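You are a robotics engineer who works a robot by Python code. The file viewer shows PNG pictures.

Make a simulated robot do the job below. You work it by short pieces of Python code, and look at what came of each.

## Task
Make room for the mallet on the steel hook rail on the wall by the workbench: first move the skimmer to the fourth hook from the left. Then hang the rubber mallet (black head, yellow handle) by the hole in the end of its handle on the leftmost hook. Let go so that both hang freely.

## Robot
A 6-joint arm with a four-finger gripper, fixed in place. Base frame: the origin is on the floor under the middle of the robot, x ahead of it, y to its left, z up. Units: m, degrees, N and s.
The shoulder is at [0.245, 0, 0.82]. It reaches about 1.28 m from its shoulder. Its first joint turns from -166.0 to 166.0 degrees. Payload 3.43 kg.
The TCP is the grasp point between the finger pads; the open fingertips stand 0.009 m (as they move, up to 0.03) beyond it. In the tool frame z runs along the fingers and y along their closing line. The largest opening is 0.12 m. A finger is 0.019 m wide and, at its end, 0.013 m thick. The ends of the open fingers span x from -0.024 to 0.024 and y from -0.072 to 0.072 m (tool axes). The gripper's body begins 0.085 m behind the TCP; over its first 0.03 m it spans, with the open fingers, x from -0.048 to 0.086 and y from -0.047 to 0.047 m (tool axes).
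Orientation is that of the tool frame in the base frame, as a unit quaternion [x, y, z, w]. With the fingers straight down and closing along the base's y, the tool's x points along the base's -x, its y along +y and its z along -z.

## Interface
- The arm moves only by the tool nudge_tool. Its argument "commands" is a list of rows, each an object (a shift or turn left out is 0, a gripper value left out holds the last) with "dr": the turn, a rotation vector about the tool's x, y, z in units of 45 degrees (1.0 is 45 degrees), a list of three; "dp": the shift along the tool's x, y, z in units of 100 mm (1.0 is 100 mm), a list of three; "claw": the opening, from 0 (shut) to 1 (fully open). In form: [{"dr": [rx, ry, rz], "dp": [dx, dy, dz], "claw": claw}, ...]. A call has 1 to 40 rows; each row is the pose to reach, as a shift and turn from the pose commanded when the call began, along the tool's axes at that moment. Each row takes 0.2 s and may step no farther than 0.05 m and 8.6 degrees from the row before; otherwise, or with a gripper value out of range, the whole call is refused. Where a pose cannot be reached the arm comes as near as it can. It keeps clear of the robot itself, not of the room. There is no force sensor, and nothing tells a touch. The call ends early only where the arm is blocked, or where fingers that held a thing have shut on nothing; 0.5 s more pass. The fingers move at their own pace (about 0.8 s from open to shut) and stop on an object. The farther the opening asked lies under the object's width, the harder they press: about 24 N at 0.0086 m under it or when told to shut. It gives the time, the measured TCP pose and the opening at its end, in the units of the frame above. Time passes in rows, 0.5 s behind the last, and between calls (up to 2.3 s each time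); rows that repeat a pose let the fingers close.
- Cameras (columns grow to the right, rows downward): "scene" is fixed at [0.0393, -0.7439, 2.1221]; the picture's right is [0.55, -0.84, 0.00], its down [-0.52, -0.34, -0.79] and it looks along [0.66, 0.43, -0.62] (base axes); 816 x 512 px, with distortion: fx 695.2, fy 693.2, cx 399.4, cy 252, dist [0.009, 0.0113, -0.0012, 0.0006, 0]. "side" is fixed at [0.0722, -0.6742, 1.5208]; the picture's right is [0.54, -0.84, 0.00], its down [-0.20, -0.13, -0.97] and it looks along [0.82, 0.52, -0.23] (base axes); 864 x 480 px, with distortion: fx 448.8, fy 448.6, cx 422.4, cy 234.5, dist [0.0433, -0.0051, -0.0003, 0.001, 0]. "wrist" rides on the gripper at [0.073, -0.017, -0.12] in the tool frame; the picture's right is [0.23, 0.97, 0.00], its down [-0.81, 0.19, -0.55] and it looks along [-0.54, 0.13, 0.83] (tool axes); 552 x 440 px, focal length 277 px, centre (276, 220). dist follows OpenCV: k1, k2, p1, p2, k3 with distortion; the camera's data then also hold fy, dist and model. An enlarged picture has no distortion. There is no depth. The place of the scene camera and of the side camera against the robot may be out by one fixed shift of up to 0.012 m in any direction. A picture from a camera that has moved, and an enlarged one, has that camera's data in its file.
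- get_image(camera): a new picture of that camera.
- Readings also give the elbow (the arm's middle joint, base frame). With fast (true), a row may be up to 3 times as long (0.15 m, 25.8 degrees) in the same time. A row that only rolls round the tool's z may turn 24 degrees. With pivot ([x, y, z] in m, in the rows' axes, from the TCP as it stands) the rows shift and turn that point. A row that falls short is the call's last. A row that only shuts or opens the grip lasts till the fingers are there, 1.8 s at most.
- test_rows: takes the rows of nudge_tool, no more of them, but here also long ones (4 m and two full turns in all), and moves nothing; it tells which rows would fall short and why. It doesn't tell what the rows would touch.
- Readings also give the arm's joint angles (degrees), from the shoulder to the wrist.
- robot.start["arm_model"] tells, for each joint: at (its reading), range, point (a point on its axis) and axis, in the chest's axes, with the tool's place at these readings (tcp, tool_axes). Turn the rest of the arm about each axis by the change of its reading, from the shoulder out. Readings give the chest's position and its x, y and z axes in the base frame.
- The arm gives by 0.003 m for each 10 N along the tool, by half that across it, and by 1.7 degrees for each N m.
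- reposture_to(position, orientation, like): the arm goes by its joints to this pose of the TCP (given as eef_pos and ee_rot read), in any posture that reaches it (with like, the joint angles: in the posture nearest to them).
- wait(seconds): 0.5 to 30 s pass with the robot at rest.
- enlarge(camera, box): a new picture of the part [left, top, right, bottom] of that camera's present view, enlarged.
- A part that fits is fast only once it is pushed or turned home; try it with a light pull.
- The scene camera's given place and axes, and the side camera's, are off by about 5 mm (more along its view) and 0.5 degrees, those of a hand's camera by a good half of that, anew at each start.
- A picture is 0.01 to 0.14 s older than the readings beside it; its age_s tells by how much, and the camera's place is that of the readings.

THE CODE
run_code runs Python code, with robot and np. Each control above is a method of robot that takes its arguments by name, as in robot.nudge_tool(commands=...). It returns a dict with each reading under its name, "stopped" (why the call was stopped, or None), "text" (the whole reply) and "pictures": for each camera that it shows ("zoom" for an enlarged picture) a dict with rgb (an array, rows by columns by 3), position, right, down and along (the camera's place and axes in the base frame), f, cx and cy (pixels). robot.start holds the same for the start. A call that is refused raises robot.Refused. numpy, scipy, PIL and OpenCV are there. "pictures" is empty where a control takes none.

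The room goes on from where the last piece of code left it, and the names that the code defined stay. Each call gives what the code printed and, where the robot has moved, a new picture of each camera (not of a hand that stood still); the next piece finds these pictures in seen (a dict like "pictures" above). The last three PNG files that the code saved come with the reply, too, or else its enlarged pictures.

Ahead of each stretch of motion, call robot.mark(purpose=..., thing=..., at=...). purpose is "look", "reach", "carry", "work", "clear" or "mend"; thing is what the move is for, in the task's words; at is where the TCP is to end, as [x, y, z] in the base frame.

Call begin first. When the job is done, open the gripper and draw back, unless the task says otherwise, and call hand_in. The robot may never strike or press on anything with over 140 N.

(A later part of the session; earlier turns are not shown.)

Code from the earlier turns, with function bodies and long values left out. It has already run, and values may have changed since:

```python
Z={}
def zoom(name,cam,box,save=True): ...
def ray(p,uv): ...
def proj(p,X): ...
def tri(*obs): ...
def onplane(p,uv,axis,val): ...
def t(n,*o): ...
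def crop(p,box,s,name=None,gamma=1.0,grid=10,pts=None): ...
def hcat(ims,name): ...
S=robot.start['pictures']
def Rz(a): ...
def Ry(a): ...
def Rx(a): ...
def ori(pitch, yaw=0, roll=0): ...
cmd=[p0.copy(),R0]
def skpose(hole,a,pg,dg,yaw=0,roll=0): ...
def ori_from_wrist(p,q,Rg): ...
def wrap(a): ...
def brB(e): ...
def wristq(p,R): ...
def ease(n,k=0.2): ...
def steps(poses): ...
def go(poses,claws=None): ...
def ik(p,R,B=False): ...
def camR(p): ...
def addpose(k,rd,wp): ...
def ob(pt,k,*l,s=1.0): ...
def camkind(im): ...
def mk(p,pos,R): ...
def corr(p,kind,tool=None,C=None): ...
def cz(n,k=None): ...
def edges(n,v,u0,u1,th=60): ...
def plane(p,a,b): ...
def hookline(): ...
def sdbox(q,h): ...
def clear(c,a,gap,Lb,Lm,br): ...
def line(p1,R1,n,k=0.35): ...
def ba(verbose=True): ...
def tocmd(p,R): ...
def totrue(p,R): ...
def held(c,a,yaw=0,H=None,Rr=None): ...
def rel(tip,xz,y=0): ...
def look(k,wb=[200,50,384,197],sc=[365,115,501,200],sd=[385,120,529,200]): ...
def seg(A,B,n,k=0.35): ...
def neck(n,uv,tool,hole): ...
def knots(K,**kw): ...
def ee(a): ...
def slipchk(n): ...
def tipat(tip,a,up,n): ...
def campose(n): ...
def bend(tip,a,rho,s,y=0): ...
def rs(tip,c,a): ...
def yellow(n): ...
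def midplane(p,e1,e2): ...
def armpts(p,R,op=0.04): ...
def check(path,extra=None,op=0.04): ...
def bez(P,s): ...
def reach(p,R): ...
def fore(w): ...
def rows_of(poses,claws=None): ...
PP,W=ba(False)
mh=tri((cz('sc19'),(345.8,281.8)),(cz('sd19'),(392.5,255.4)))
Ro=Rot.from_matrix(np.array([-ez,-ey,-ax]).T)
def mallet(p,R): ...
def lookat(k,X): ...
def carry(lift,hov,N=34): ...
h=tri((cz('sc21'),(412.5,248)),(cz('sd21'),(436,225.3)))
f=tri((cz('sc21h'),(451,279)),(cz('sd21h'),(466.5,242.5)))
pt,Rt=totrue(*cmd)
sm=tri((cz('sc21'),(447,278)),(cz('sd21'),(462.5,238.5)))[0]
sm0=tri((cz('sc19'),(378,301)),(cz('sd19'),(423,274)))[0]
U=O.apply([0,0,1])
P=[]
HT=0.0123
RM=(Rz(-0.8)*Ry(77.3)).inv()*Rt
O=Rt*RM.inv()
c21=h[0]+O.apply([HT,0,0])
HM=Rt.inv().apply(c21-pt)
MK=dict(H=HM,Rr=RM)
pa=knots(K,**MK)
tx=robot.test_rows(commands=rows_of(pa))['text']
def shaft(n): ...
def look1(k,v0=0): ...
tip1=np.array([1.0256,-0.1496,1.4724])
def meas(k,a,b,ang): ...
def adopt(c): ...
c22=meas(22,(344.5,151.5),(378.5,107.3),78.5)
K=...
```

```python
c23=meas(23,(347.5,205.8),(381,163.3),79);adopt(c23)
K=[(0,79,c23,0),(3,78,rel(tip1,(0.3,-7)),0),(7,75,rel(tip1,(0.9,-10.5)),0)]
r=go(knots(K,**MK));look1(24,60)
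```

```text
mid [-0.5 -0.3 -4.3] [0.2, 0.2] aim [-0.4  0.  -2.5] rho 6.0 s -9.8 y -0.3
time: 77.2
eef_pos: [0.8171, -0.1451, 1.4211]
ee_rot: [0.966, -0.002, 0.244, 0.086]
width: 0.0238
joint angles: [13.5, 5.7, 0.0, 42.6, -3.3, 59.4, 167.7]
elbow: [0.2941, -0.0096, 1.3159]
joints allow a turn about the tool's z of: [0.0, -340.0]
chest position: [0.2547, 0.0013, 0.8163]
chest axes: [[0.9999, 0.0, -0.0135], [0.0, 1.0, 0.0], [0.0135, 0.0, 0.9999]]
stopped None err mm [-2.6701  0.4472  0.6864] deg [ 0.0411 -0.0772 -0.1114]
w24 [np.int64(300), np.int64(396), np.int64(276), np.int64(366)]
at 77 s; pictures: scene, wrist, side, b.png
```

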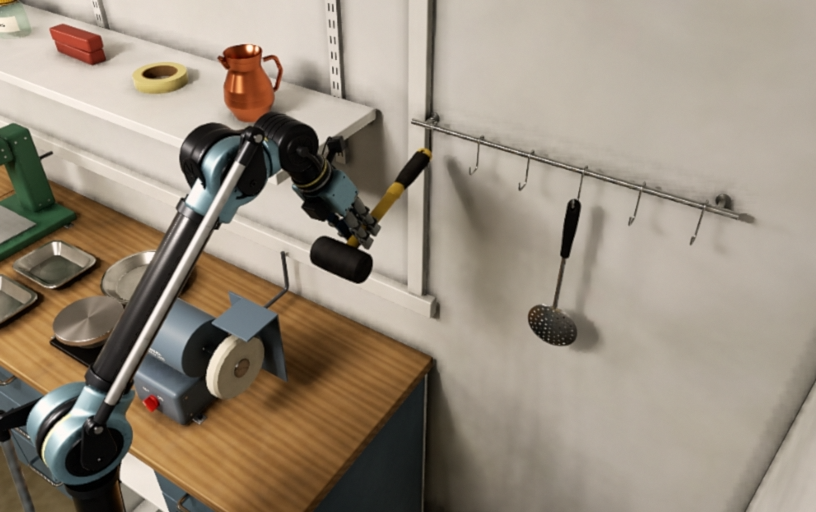

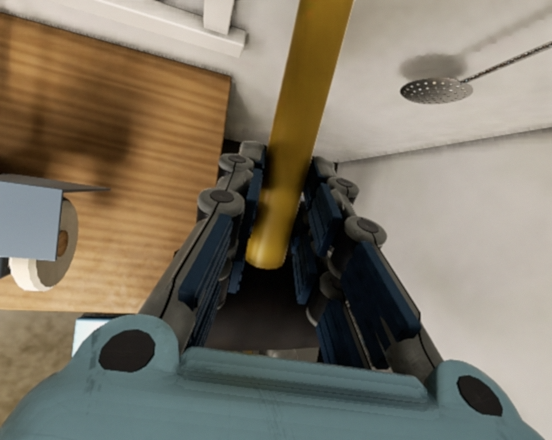

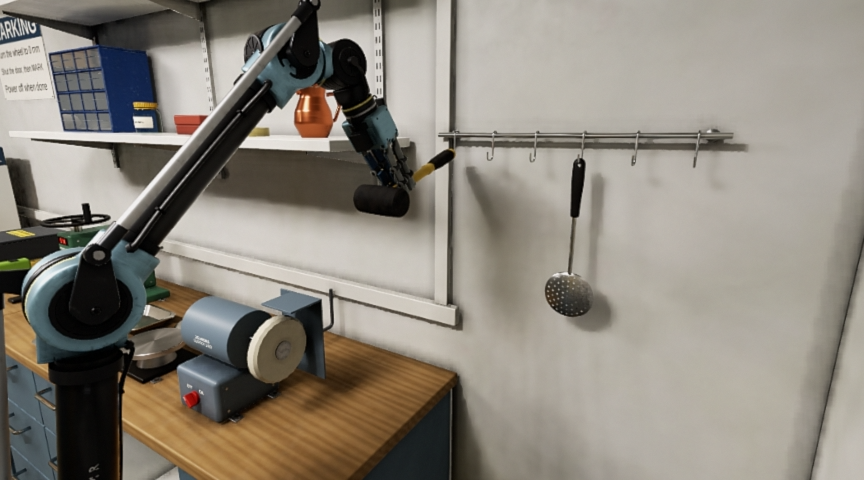

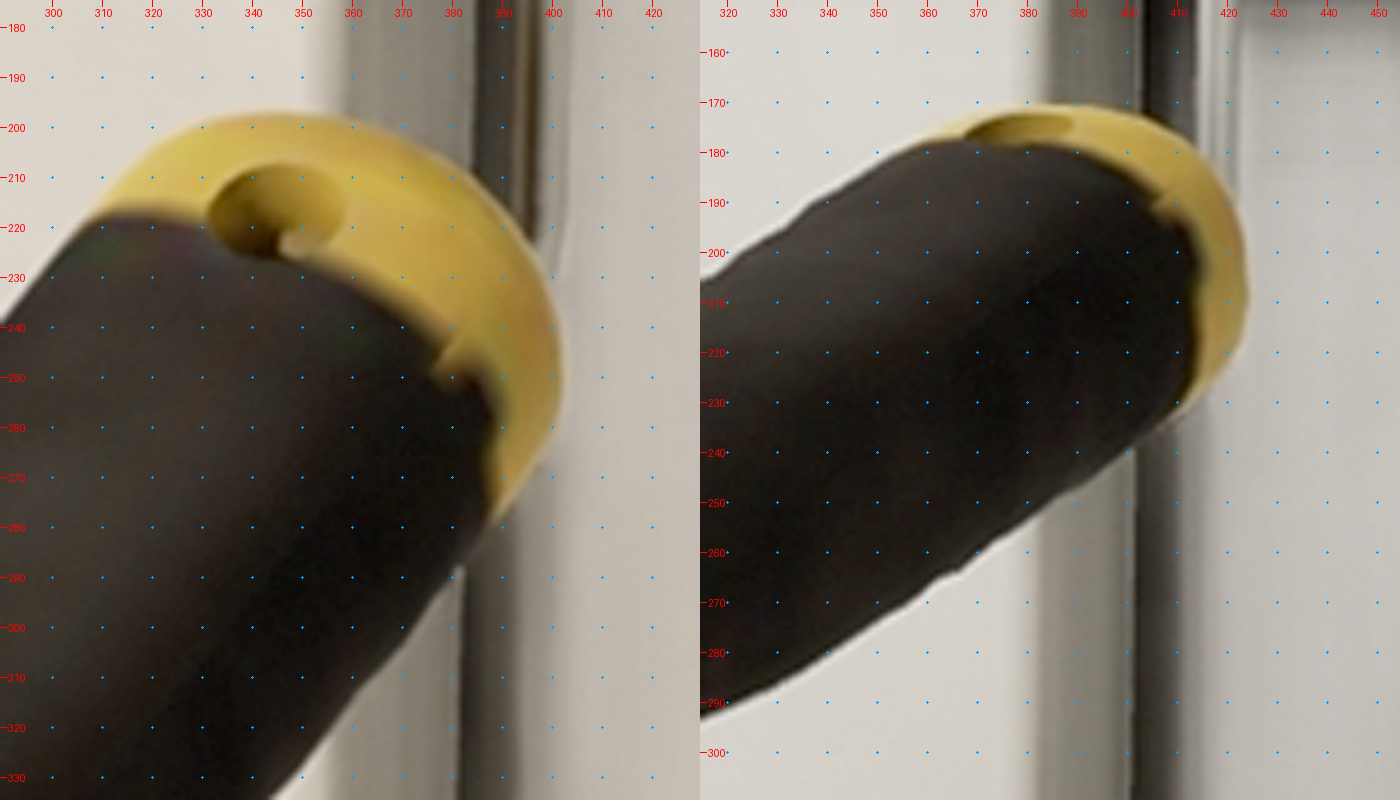

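```python
c24=meas(24,(344.8,216.7),(378.5,175.3),75)
def shaft(n):
    a=Z[n]['rgb'].astype(float);g=a[...,2];out=[]
    for v0 in(15,120):
        L=[];R_=[]
        for v in range(v0-12,v0+13):
            row=g[v];c=int(349-0.24*v);u=np.where(row[c-65:c+65]<(row[c-65]+row[c-20])/2)[0]+c-65;u0=u.min()
            u=np.where(row[c-65:c+65]<(row[c+64]+row[c+20])/2)[0]+c-65;u1=u.max()+1
            bl=row[u0-9:u0-5].mean();br=row[u1+5:u1+9].mean();dl=row[u0+4:u0+7].mean();dr=row[u1-7:u1-4].mean()
            L.append(u0-4+((row[u0-4:u0+4]-dl)/(bl-dl)).sum());R_.append(u1+4-((row[u1-4:u1+4]-dr)/(br-dr)).sum())
        out+=[np.mean(L),np.mean(R_),np.mean(R_)-np.mean(L)]
    print(n,np.round(out,2))
for n in('w21','w22','w23','w24'):
    shaft(n)
for k in(22,23,24):
    p,R=campose('w%d'%k);print(k,p,R.as_quat())
```

```text
mid [ 1.1  1.2 -8.9] [0.1, 0.1] aim [  0.9   0.  -10.5] rho 4.9 s -5.3 y 1.2
w21 [299.48 393.56  94.08 276.16 365.76  89.6 ]
w22 [299.21 393.4   94.19 276.38 365.7   89.32]
w23 [299.23 393.3   94.07 276.27 365.7   89.43]
w24 [299.51 393.69  94.18 276.73 365.86  89.13]
22 [ 0.8069 -0.147   1.4608] [ 0.9727 -0.0002  0.2155  0.0863]
23 [ 0.8125 -0.1448  1.4419] [ 0.9742 -0.0007  0.2089  0.0853]
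24 [ 0.8157 -0.1444  1.4213] [ 0.9659 -0.0024  0.2443  0.0854]
at 77 s; pictures: none, as the robot has not moved
```

```python
adopt(c24+[0,-0.0003,0])
K=[(0,75,c24,0),(3,73.5,bend(tip1,73.5,5.6,-3.3),0),(7,70,bend(tip1,70,5.7,-1.0),0)]
r=go(knots(K,**MK));look1(25,70)
```

```text
time: 79.1
eef_pos: [0.8235, -0.1462, 1.3985]
ee_rot: [0.953, -0.005, 0.29, 0.086]
width: 0.0238
joint angles: [14.1, -0.1, 0.0, 49.3, -1.8, 54.0, 167.3]
elbow: [0.2464, 0.0001, 1.3187]
joints allow a turn about the tool's z of: [0.0, -340.0]
chest position: [0.2548, 0.0013, 0.8163]
chest axes: [[0.9999, 0.0, -0.0136], [0.0, 1.0, 0.0], [0.0136, 0.0, 0.9999]]
stopped None err mm [-1.0243  0.2796  1.0949] deg [-0.0079 -0.5649  0.0011]
w25 [299.06 393.24  94.19 276.78 365.67  88.89]
at 79 s; pictures: scene, wrist, side, b.png
```

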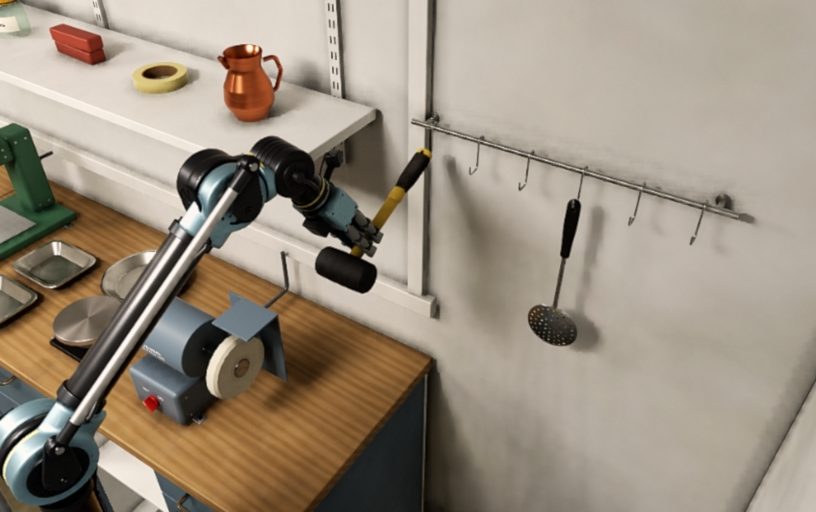

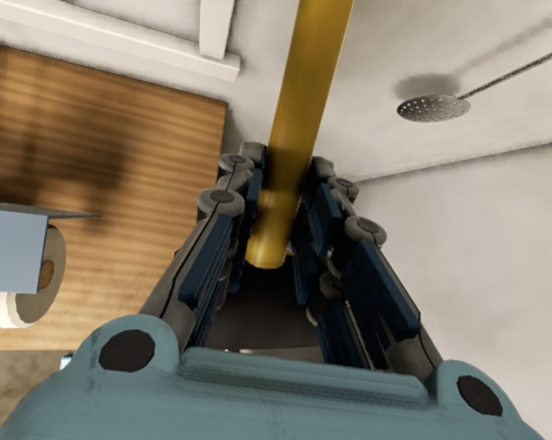

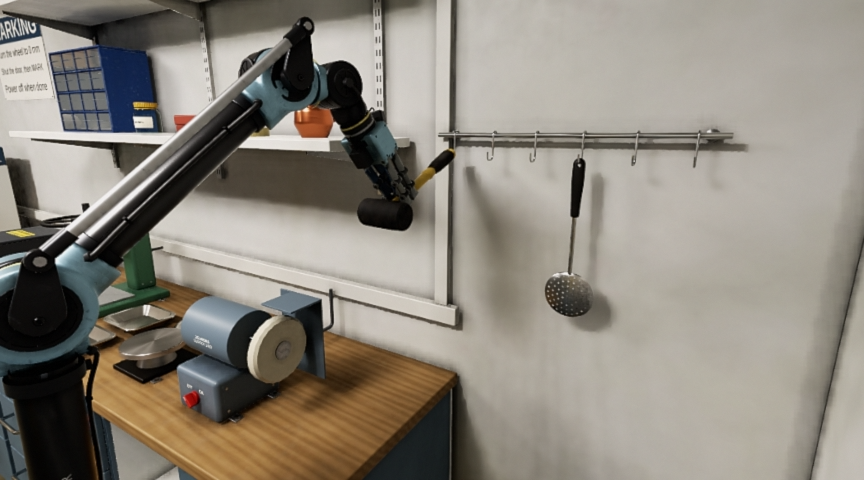

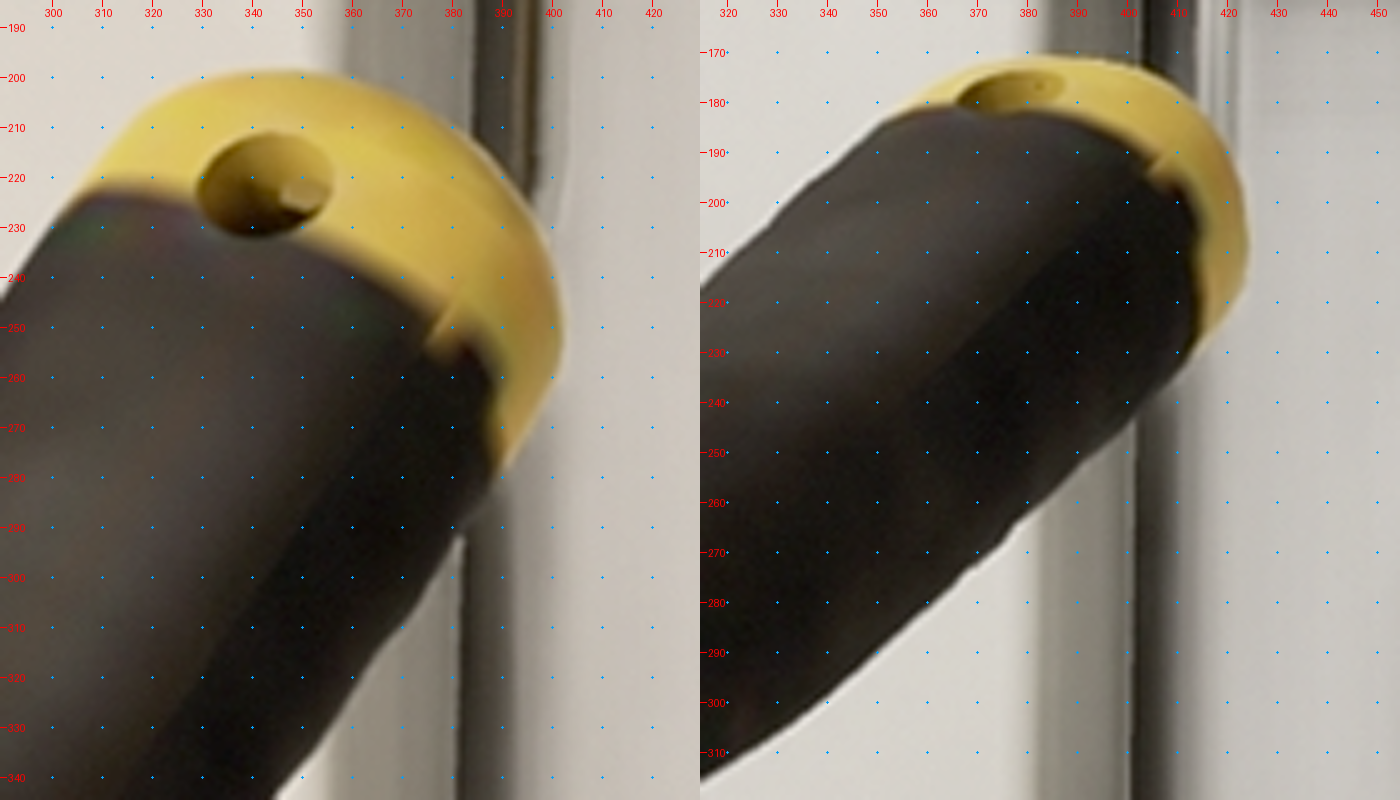

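```python
c25=meas(25,(342.3,221.7),(376.7,178),69.5)
print(proj(cz('sc25'),tip1))
p,R=campose('w25');print((p-cmd[0])*1000,(R*cmd[1].inv()).as_rotvec(degrees=True))
hcat([crop(Z['w22_h'],(100,0,500,440),1.5,gamma=0.5,grid=20),crop(Z['w25_h'],(100,0,500,440),1.5,gamma=0.5,grid=20)],'a')
```

```text
mid [ 0.5  1.1 -9.5] [0.1, 0.1] aim [  1.5   0.  -13.8] rho 5.1 s -5.4 y 1.1
[352.1788 223.8268]
[-2.7108  0.8322  1.3603] [ 0.0258 -0.6887 -0.1415]
at 79 s; pictures: a.png
```

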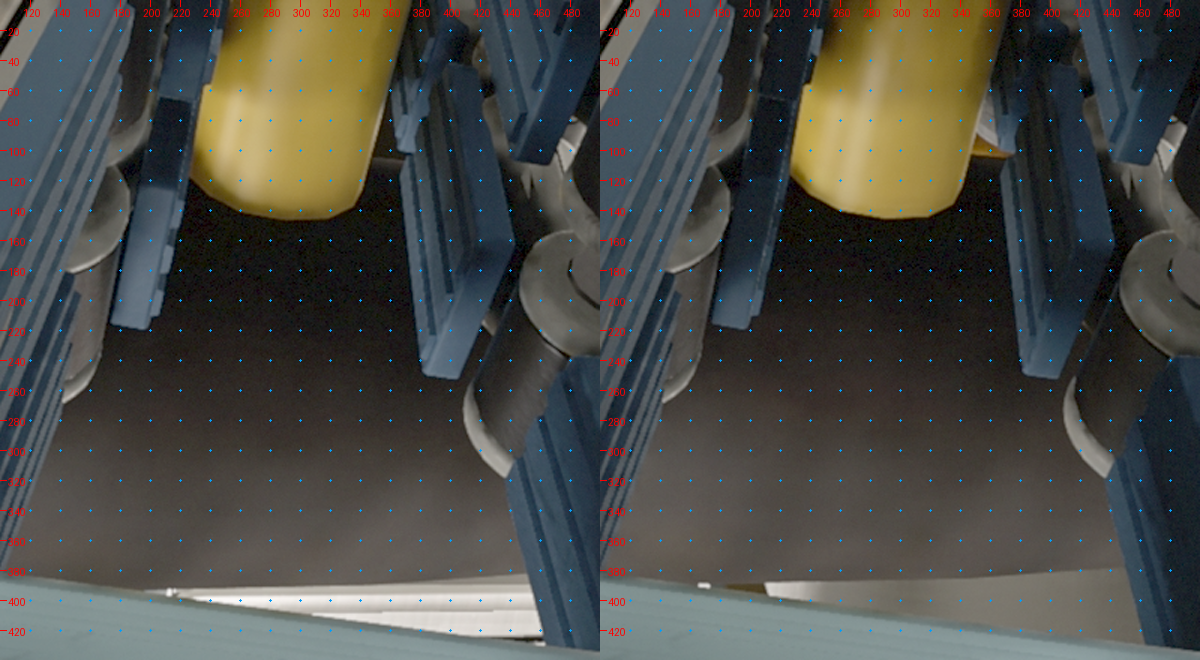

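```python
def headpic(k):
    pt,Rt=totrue(*cmd);O=Rt*RM.inv();X=pt+Rt.apply(MK['H'])+O.apply([0,-0.05,-0.278])
    for c,n,w_,h_ in(('scene','sc',68,42.5),('side','sd',72,40)):
        u,v=proj(corr(S[c],c),X);zoom('%s%sh'%(n,k),c,[int(u-w_),int(v-h_),int(u-w_)+int(2*w_),int(v-h_)+int(2*h_)],False)
    return [crop(Z['sc%sh'%k],(310,140,510,370),2.3,gamma=0.5,grid=20),crop(Z['sd%sh'%k],(335,125,535,355),2.3,gamma=0.5,grid=20)]
i25=headpic(25)
K=[(0,70,bend(tip1,70,5.7,-1.0),0),(2,69.5,bend(tip1,69.5,4.9,-2.6,-0.2),0),(6,65.5,bend(tip1,65.5,4.3,-2.2,-0.3),0),(11,60,bend(tip1,60,4.1,-1.5,-0.3),0)]
r=go(knots(K,**MK));look1(26,75)
hcat(i25+headpic(26),'a')
p,R=campose('w26');print((p-cmd[0])*1000,(R*cmd[1].inv()).as_rotvec(degrees=True))
```

```text
time: 81.6
eef_pos: [0.8385, -0.1469, 1.3643]
ee_rot: [0.925, -0.013, 0.369, 0.086]
width: 0.0238
joint angles: [14.5, -6.4, 0.0, 58.3, 0.7, 44.8, 167.0]
elbow: [0.1893, 0.0137, 1.3132]
joints allow a turn about the tool's z of: [0.0, -340.0]
chest position: [0.2548, 0.0013, 0.8163]
chest axes: [[0.9999, 0.0, -0.0136], [0.0, 1.0, 0.0], [0.0136, 0.0, 0.9999]]
stopped None err mm [-0.8396 -0.0671  1.3269] deg [-0.0517 -0.2173 -0.1305]
w26 [298.65 394.41  95.76 276.6  365.89  89.29]
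[-2.2935  2.6738  2.4338] [-0.0936 -0.1913 -0.309 ]
at 82 s; pictures: scene, wrist, side, b.png, a.png
```

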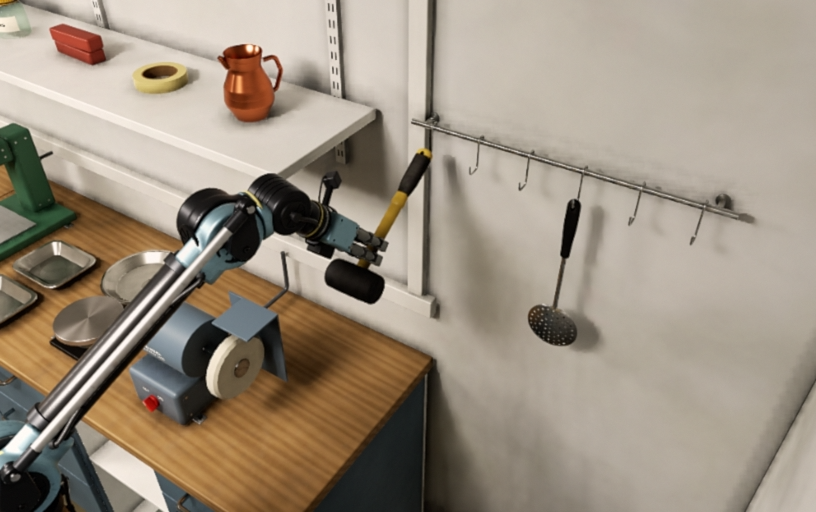

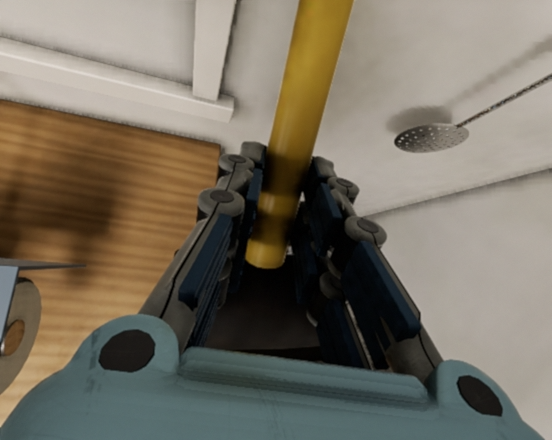

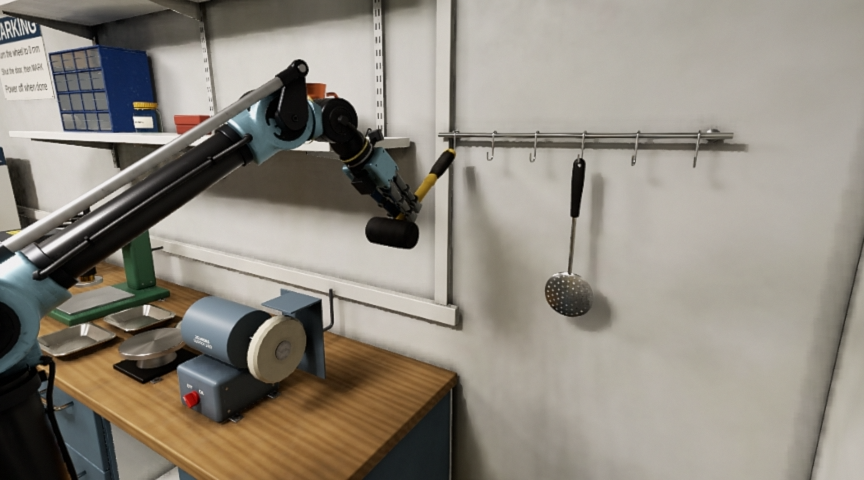

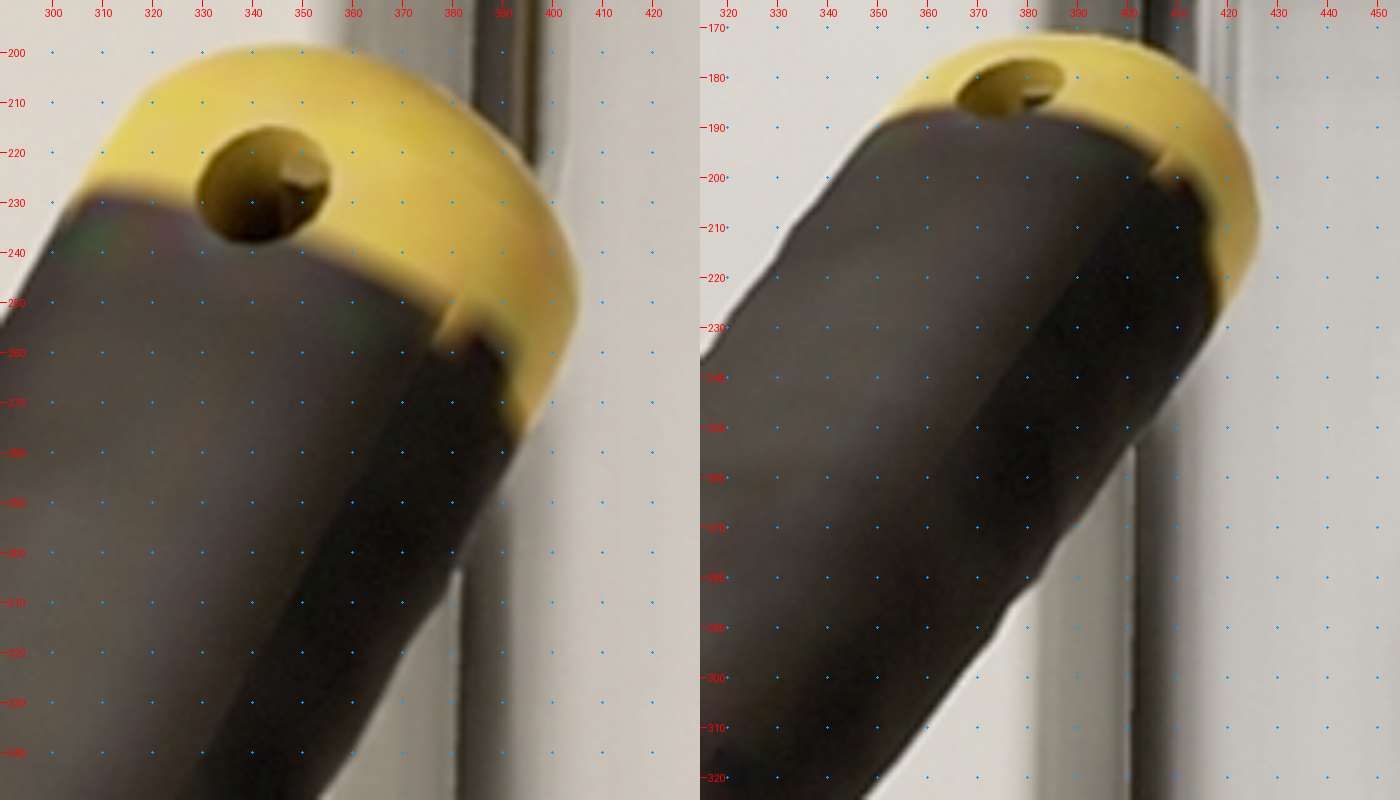

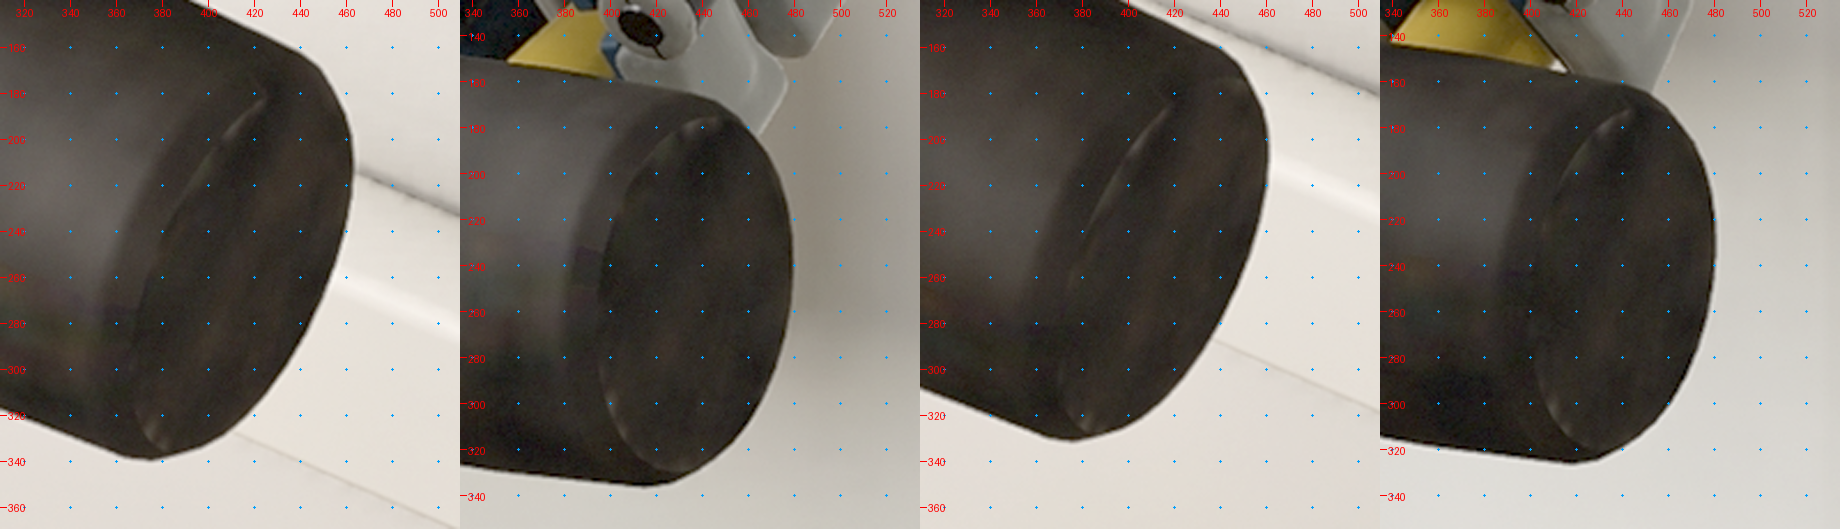

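```python
c26=meas(26,(342,226.7),(376.5,182.2),60)
def ang(k,a,b,c):
    f=tri((cz('sc%dh'%k),a),(cz('sd%dh'%k),b));d=c-f[0];print('angle',round(np.degrees(np.arctan2(d[0],d[2])),2),d,f[1])
ang(25,(415,252),(437,253),c25);ang(26,(416,248),(441,247),c26)
```

```text
mid [  2.1   1.  -10.3] [0.1, 0.1] aim [  2.9  -0.3 -13.6] rho 3.1 s -4.7 y 1.0
angle 67.84 [0.2542 0.0488 0.1035] [0.1, 0.1]
angle 58.12 [0.2334 0.049  0.1451] [0.2, 0.2]
at 82 s; pictures: none, as the robot has not moved
```

```python
K=[(0,60,bend(tip1,60,4.1,-1.5,-0.3),0),(2,59.6,bend(tip1,59.6,2.9,-1.0,-0.5),0),(6,56,bend(tip1,56,2.3,-0.2,-0.5),0),(11,51,bend(tip1,51,2.0,1.2,-0.5),0)]
r=go(knots(K,**MK));look1(27,75)
hcat(headpic(27)+[crop(Z['w27_h'],(100,0,500,440),1.2,gamma=0.5,grid=20)],'a')
p,R=campose('w27');print((p-cmd[0])*1000,(R*cmd[1].inv()).as_rotvec(degrees=True))
```

```text
time: 84.2
eef_pos: [0.8527, -0.1452, 1.3385]
ee_rot: [0.895, -0.018, 0.439, 0.082]
width: 0.0238
joint angles: [15.0, -10.2, 0.0, 65.5, 4.5, 36.5, 165.2]
elbow: [0.1582, 0.0223, 1.3134]
joints allow a turn about the tool's z of: [0.0, -340.0]
chest position: [0.2547, 0.0004, 0.8161]
chest axes: [[0.9999, 0.0, -0.0127], [0.0, 1.0, -0.0001], [0.0127, 0.0001, 0.9999]]
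stopped None err mm [-7.2051  1.8806  5.7792] deg [0.1841 0.0314 0.1511]
w27 [298.51 394.18  95.68 276.23 365.84  89.6 ]
[-8.3071  2.0859  4.7462] [0.2226 0.1853 0.1223]
at 84 s; pictures: scene, wrist, side, b.png, a.png
```

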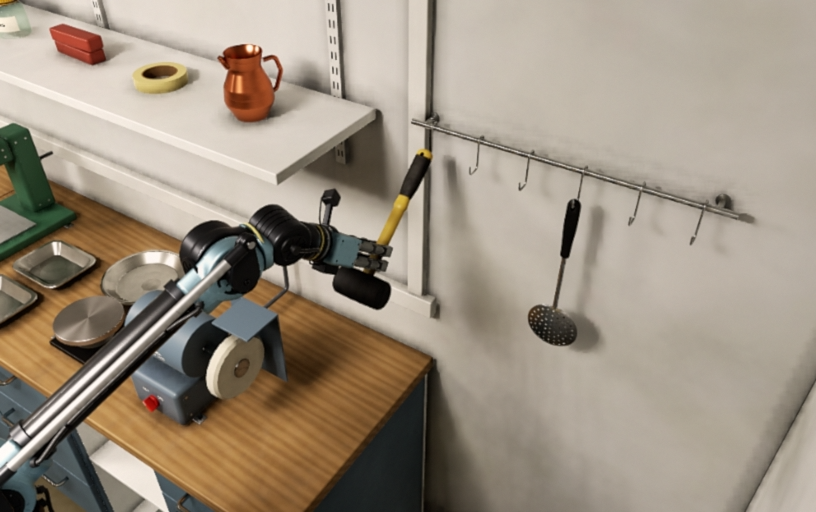

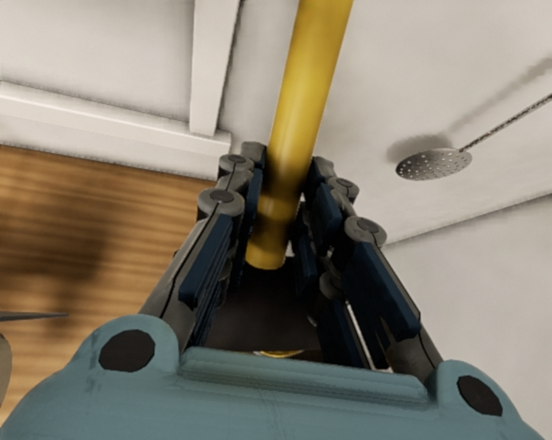

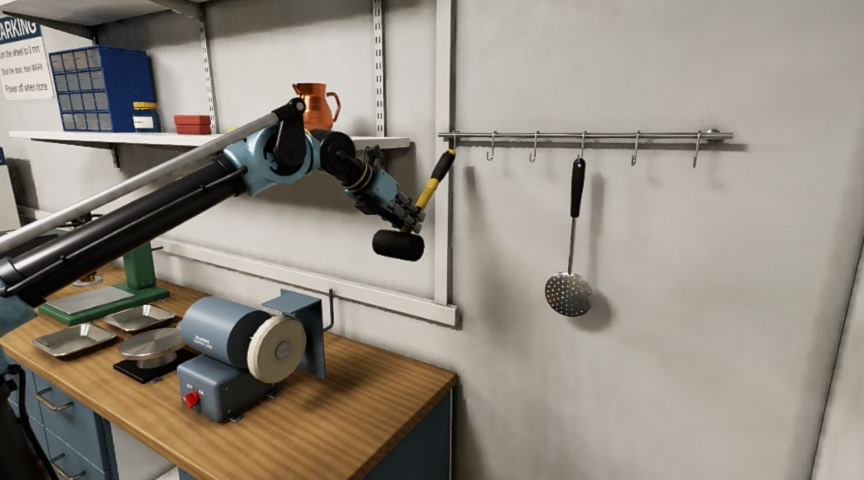

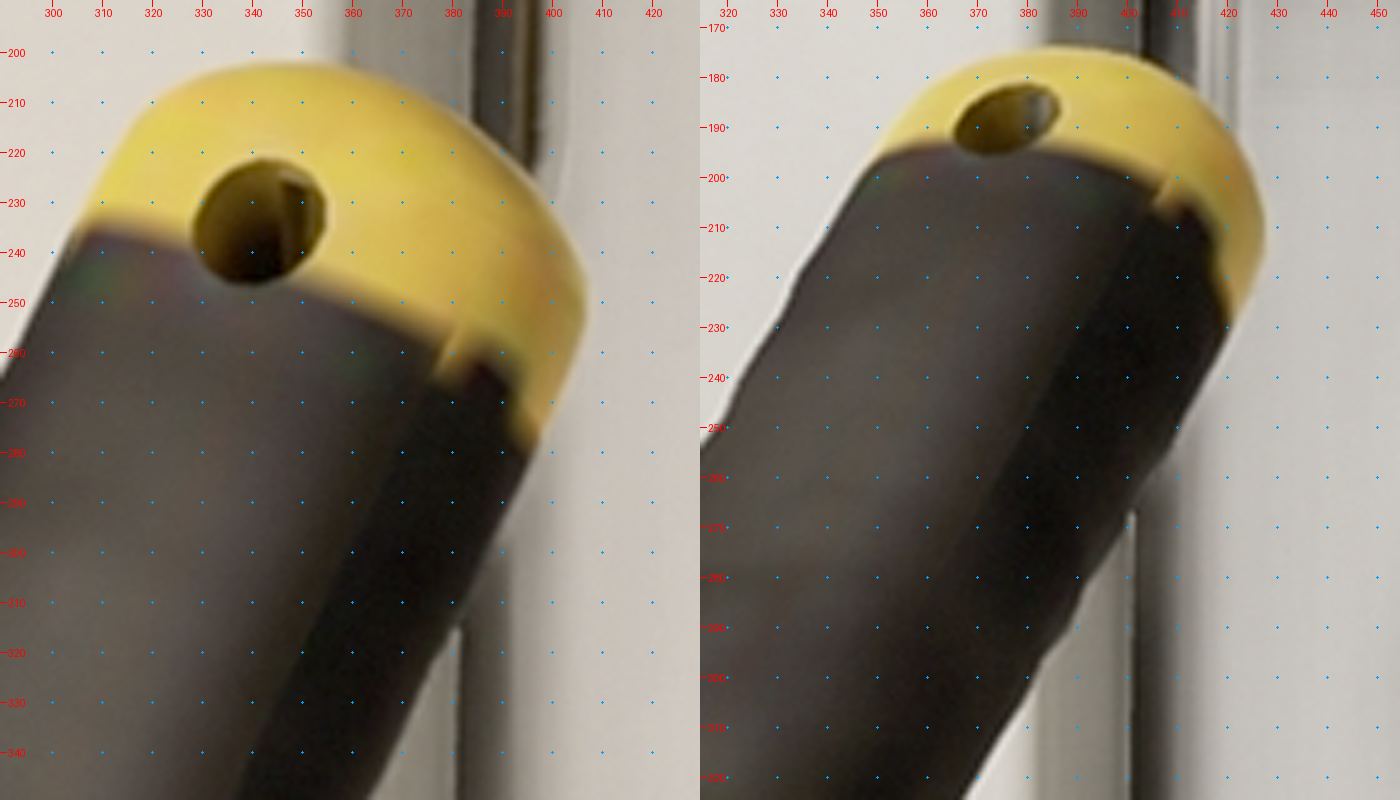

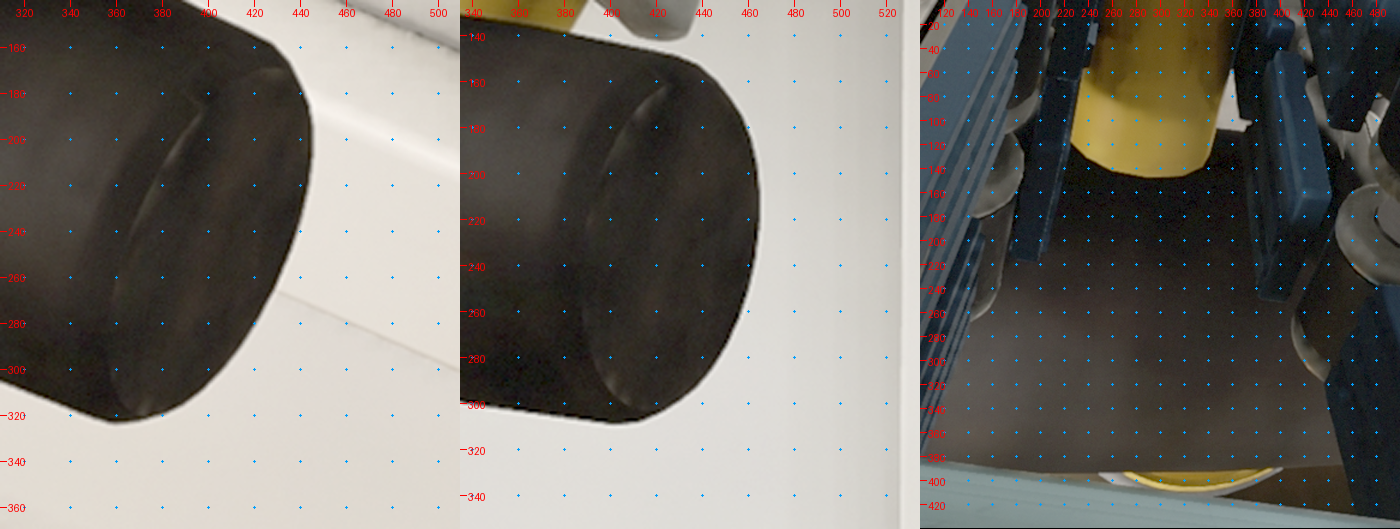

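```python
c27=meas(27,(341.3,234),(375.8,188.4),52)
ang(27,(402,243),(426.5,230),c27)
zoom('sc27w','scene',[380,100,516,185],False);zoom('sd27w','side',[400,105,544,185],False)
hcat([crop(Z['sc27w'],(150,60,650,480),1.6,grid=0),crop(Z['sd27w'],(200,100,620,440),2,grid=0)],'a')
```

```text
mid [  3.3   1.  -11.6] [0.1, 0.1] aim [  6.4  -0.5 -15. ] rho 2.3 s -3.4 y 1.0
angle 51.05 [0.2146 0.0491 0.1734] [0.2, 0.2]
at 84 s; pictures: a.png
```

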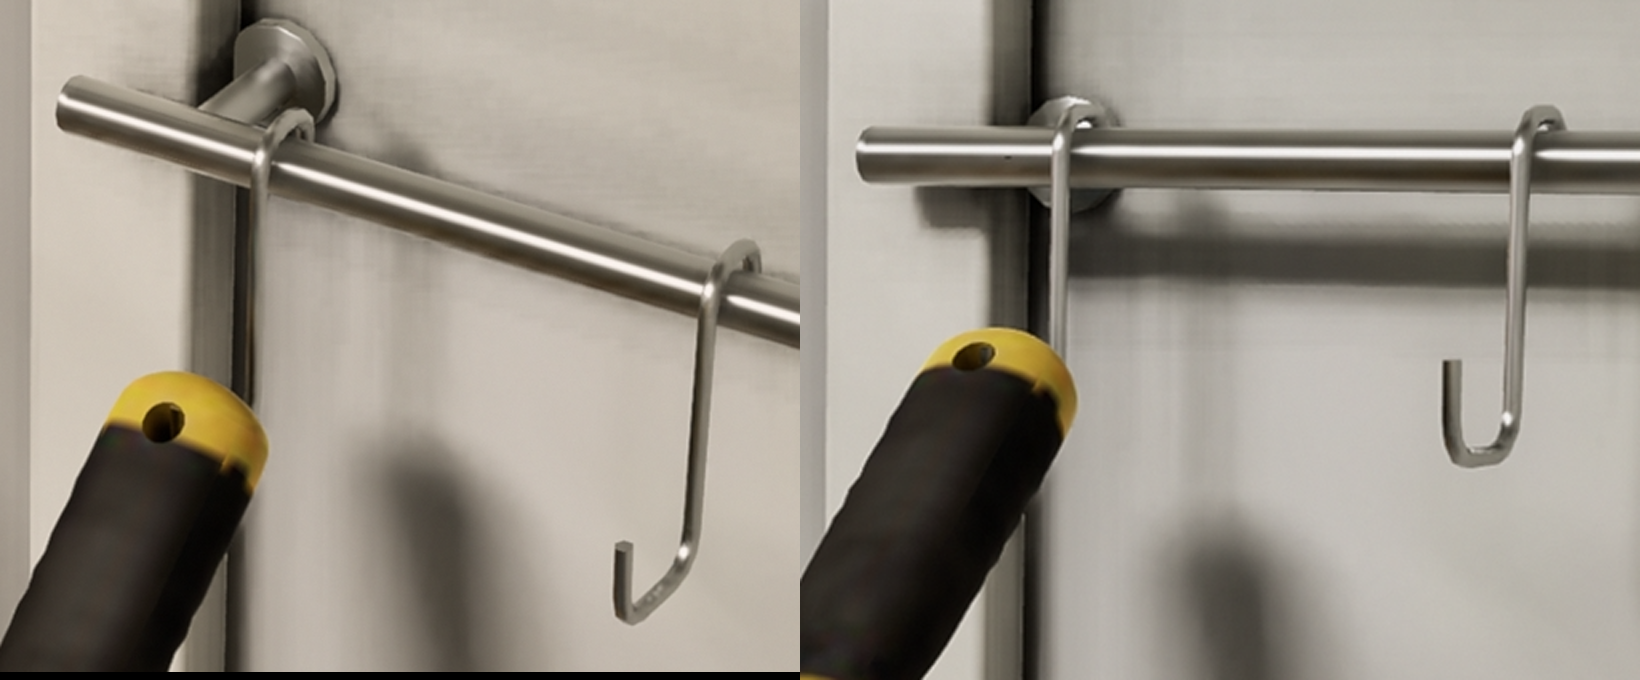

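```python
K=[(0,51,bend(tip1,51,2.0,1.2,-0.5),0),(3,55,bend(tip1,55,2.6,-1.0,-0.5),0),(7,63,bend(tip1,63,3.5,-1.5,-0.5),0),(10,67.5,bend(tip1,67.5,4.0,-0.8,-0.5),0),(13,68,bend(tip1,68,4.1,1.0,-0.5),0)]
pa=knots(K,**MK)
robot.mark(purpose='mend',thing='rubber mallet',at=pa[-1][0].tolist())
r=go(pa);look1(28,75)
hcat(headpic(28)+[crop(Z['w28_h'],(100,0,500,440),1.2,gamma=0.5,grid=20)],'a')
p,R=campose('w28');print((p-cmd[0])*1000,(R*cmd[1].inv()).as_rotvec(degrees=True))
```

```text
time: 86.9
eef_pos: [0.8274, -0.1466, 1.3907]
ee_rot: [0.948, -0.008, 0.307, 0.086]
width: 0.0238
joint angles: [14.2, -1.6, 0.0, 51.5, -1.1, 52.1, 167.1]
elbow: [0.2281, 0.0016, 1.3205]
joints allow a turn about the tool's z of: [0.0, -340.0]
chest position: [0.2559, 0.0005, 0.8168]
chest axes: [[0.9999, 0.0, -0.0134], [0.0, 1.0, 0.0], [0.0134, 0.0, 0.9999]]
stopped None err mm [-1.5884  0.393   1.8685] deg [ 0.0351 -0.617  -0.1646]
w28 [299.21 393.6   94.39 277.07 366.    88.94]
[-5.3024  1.5759  0.8611] [ 0.0368 -0.5886 -0.0351]
at 87 s; pictures: scene, wrist, side, b.png, a.png
```

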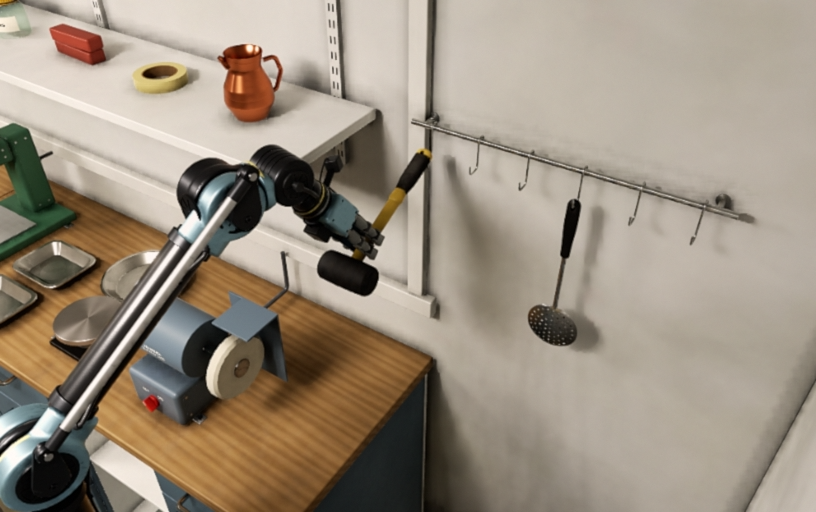

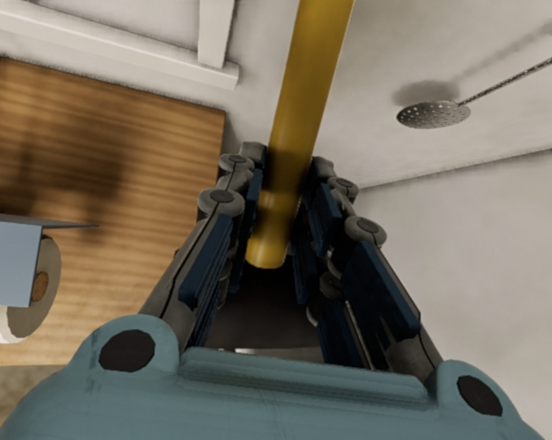

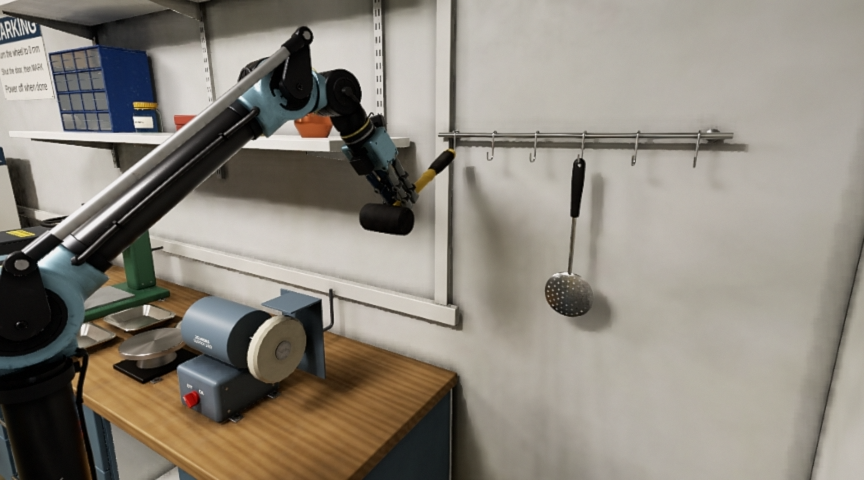

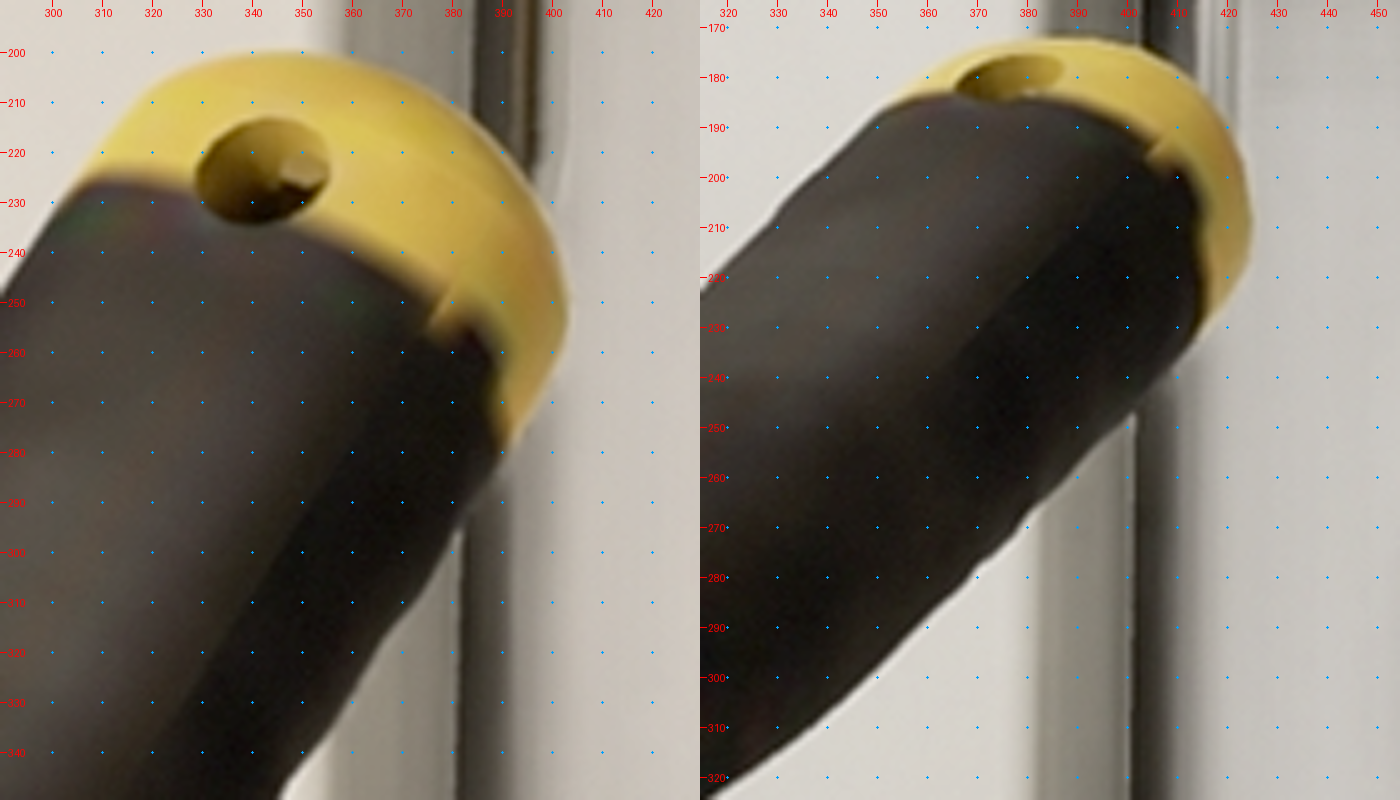

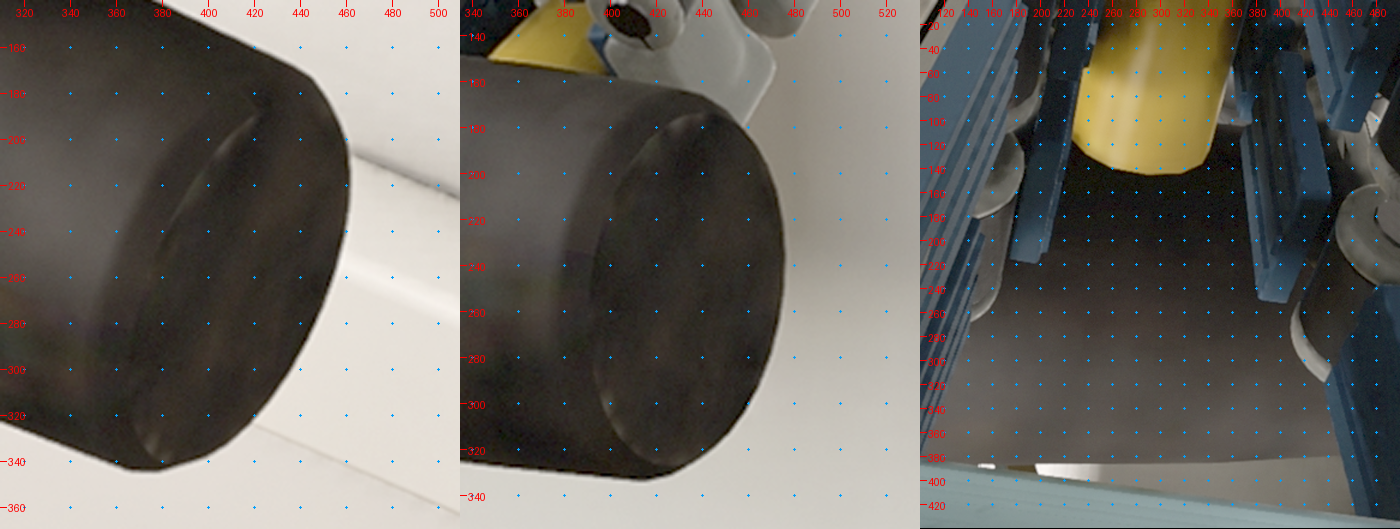

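```python
c28=meas(28,(342,223.8),(376.3,180.3),66.5)
ang(28,(414,256.5),(434,251),c28)
# front-rim centres, free of any thickness guess
for k,a,b,an in((23,(347.5,205.8),(381,163.3),78.5),(24,(344.8,216.7),(378.5,175.3),74.3),(25,(342.3,221.7),(376.7,178),68.4),(26,(342,226.7),(376.5,182.2),58.7),(27,(341.3,234),(375.8,188.4),51.6),(28,(342,223.8),(376.3,180.3),66.2)):
    h_=tri((cz('sc%d'%k),np.array(a)+.5),(cz('sd%d'%k),np.array(b)+.5))[0];c=h_+Ry(an).apply([HT,0,0])
    print(k,an,np.round((c-tip1)*1000,2),rs(tip1,c,an),'tip top in object',np.round(Ry(an).inv().apply(tip1-c)*1000,1))
hcat([crop(Z['sc%d'%k],(322,203,364,250),8,gamma=0.6,grid=10) for k in(24,25,28,26,27)],'a')
hcat([crop(Z['sd%d'%k],(356,163,398,205),8,gamma=0.6,grid=10) for k in(24,25,28,26,27)],'b')
```

```text
mid [  1.1   1.3 -10.3] [0.1, 0.1] aim [  3.8  -0.5 -15.3] rho 4.6 s -4.7 y 1.3
angle 65.65 [0.2495 0.0489 0.1129] [0.1, 0.1]
23 78.5 [-0.4  -0.26 -4.33] rho 5.8 s -9.8 y -0.3 tip top in object [-4.2  0.3  1.3]
24 74.3 [ 1.27  1.2  -8.85] rho 4.6 s -5.4 y 1.2 tip top in object [-8.9 -1.2  1.2]
25 68.4 [ 0.83  1.09 -9.42] rho 4.7 s -5.5 y 1.1 tip top in object [-9.1 -1.1  2.7]
26 58.7 [  2.38   0.98 -10.11] rho 2.7 s -4.8 y 1.0 tip top in object [-9.9 -1.   3.2]
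27 51.6 [  3.16   0.96 -11.64] rho 2.4 s -3.4 y 1.0 tip top in object [-11.1  -1.    4.7]
28 66.2 [  1.44   1.32 -10.15] rho 4.2 s -4.7 y 1.3 tip top in object [-9.9 -1.3  2.8]
at 87 s; pictures: a.png, b.png
```

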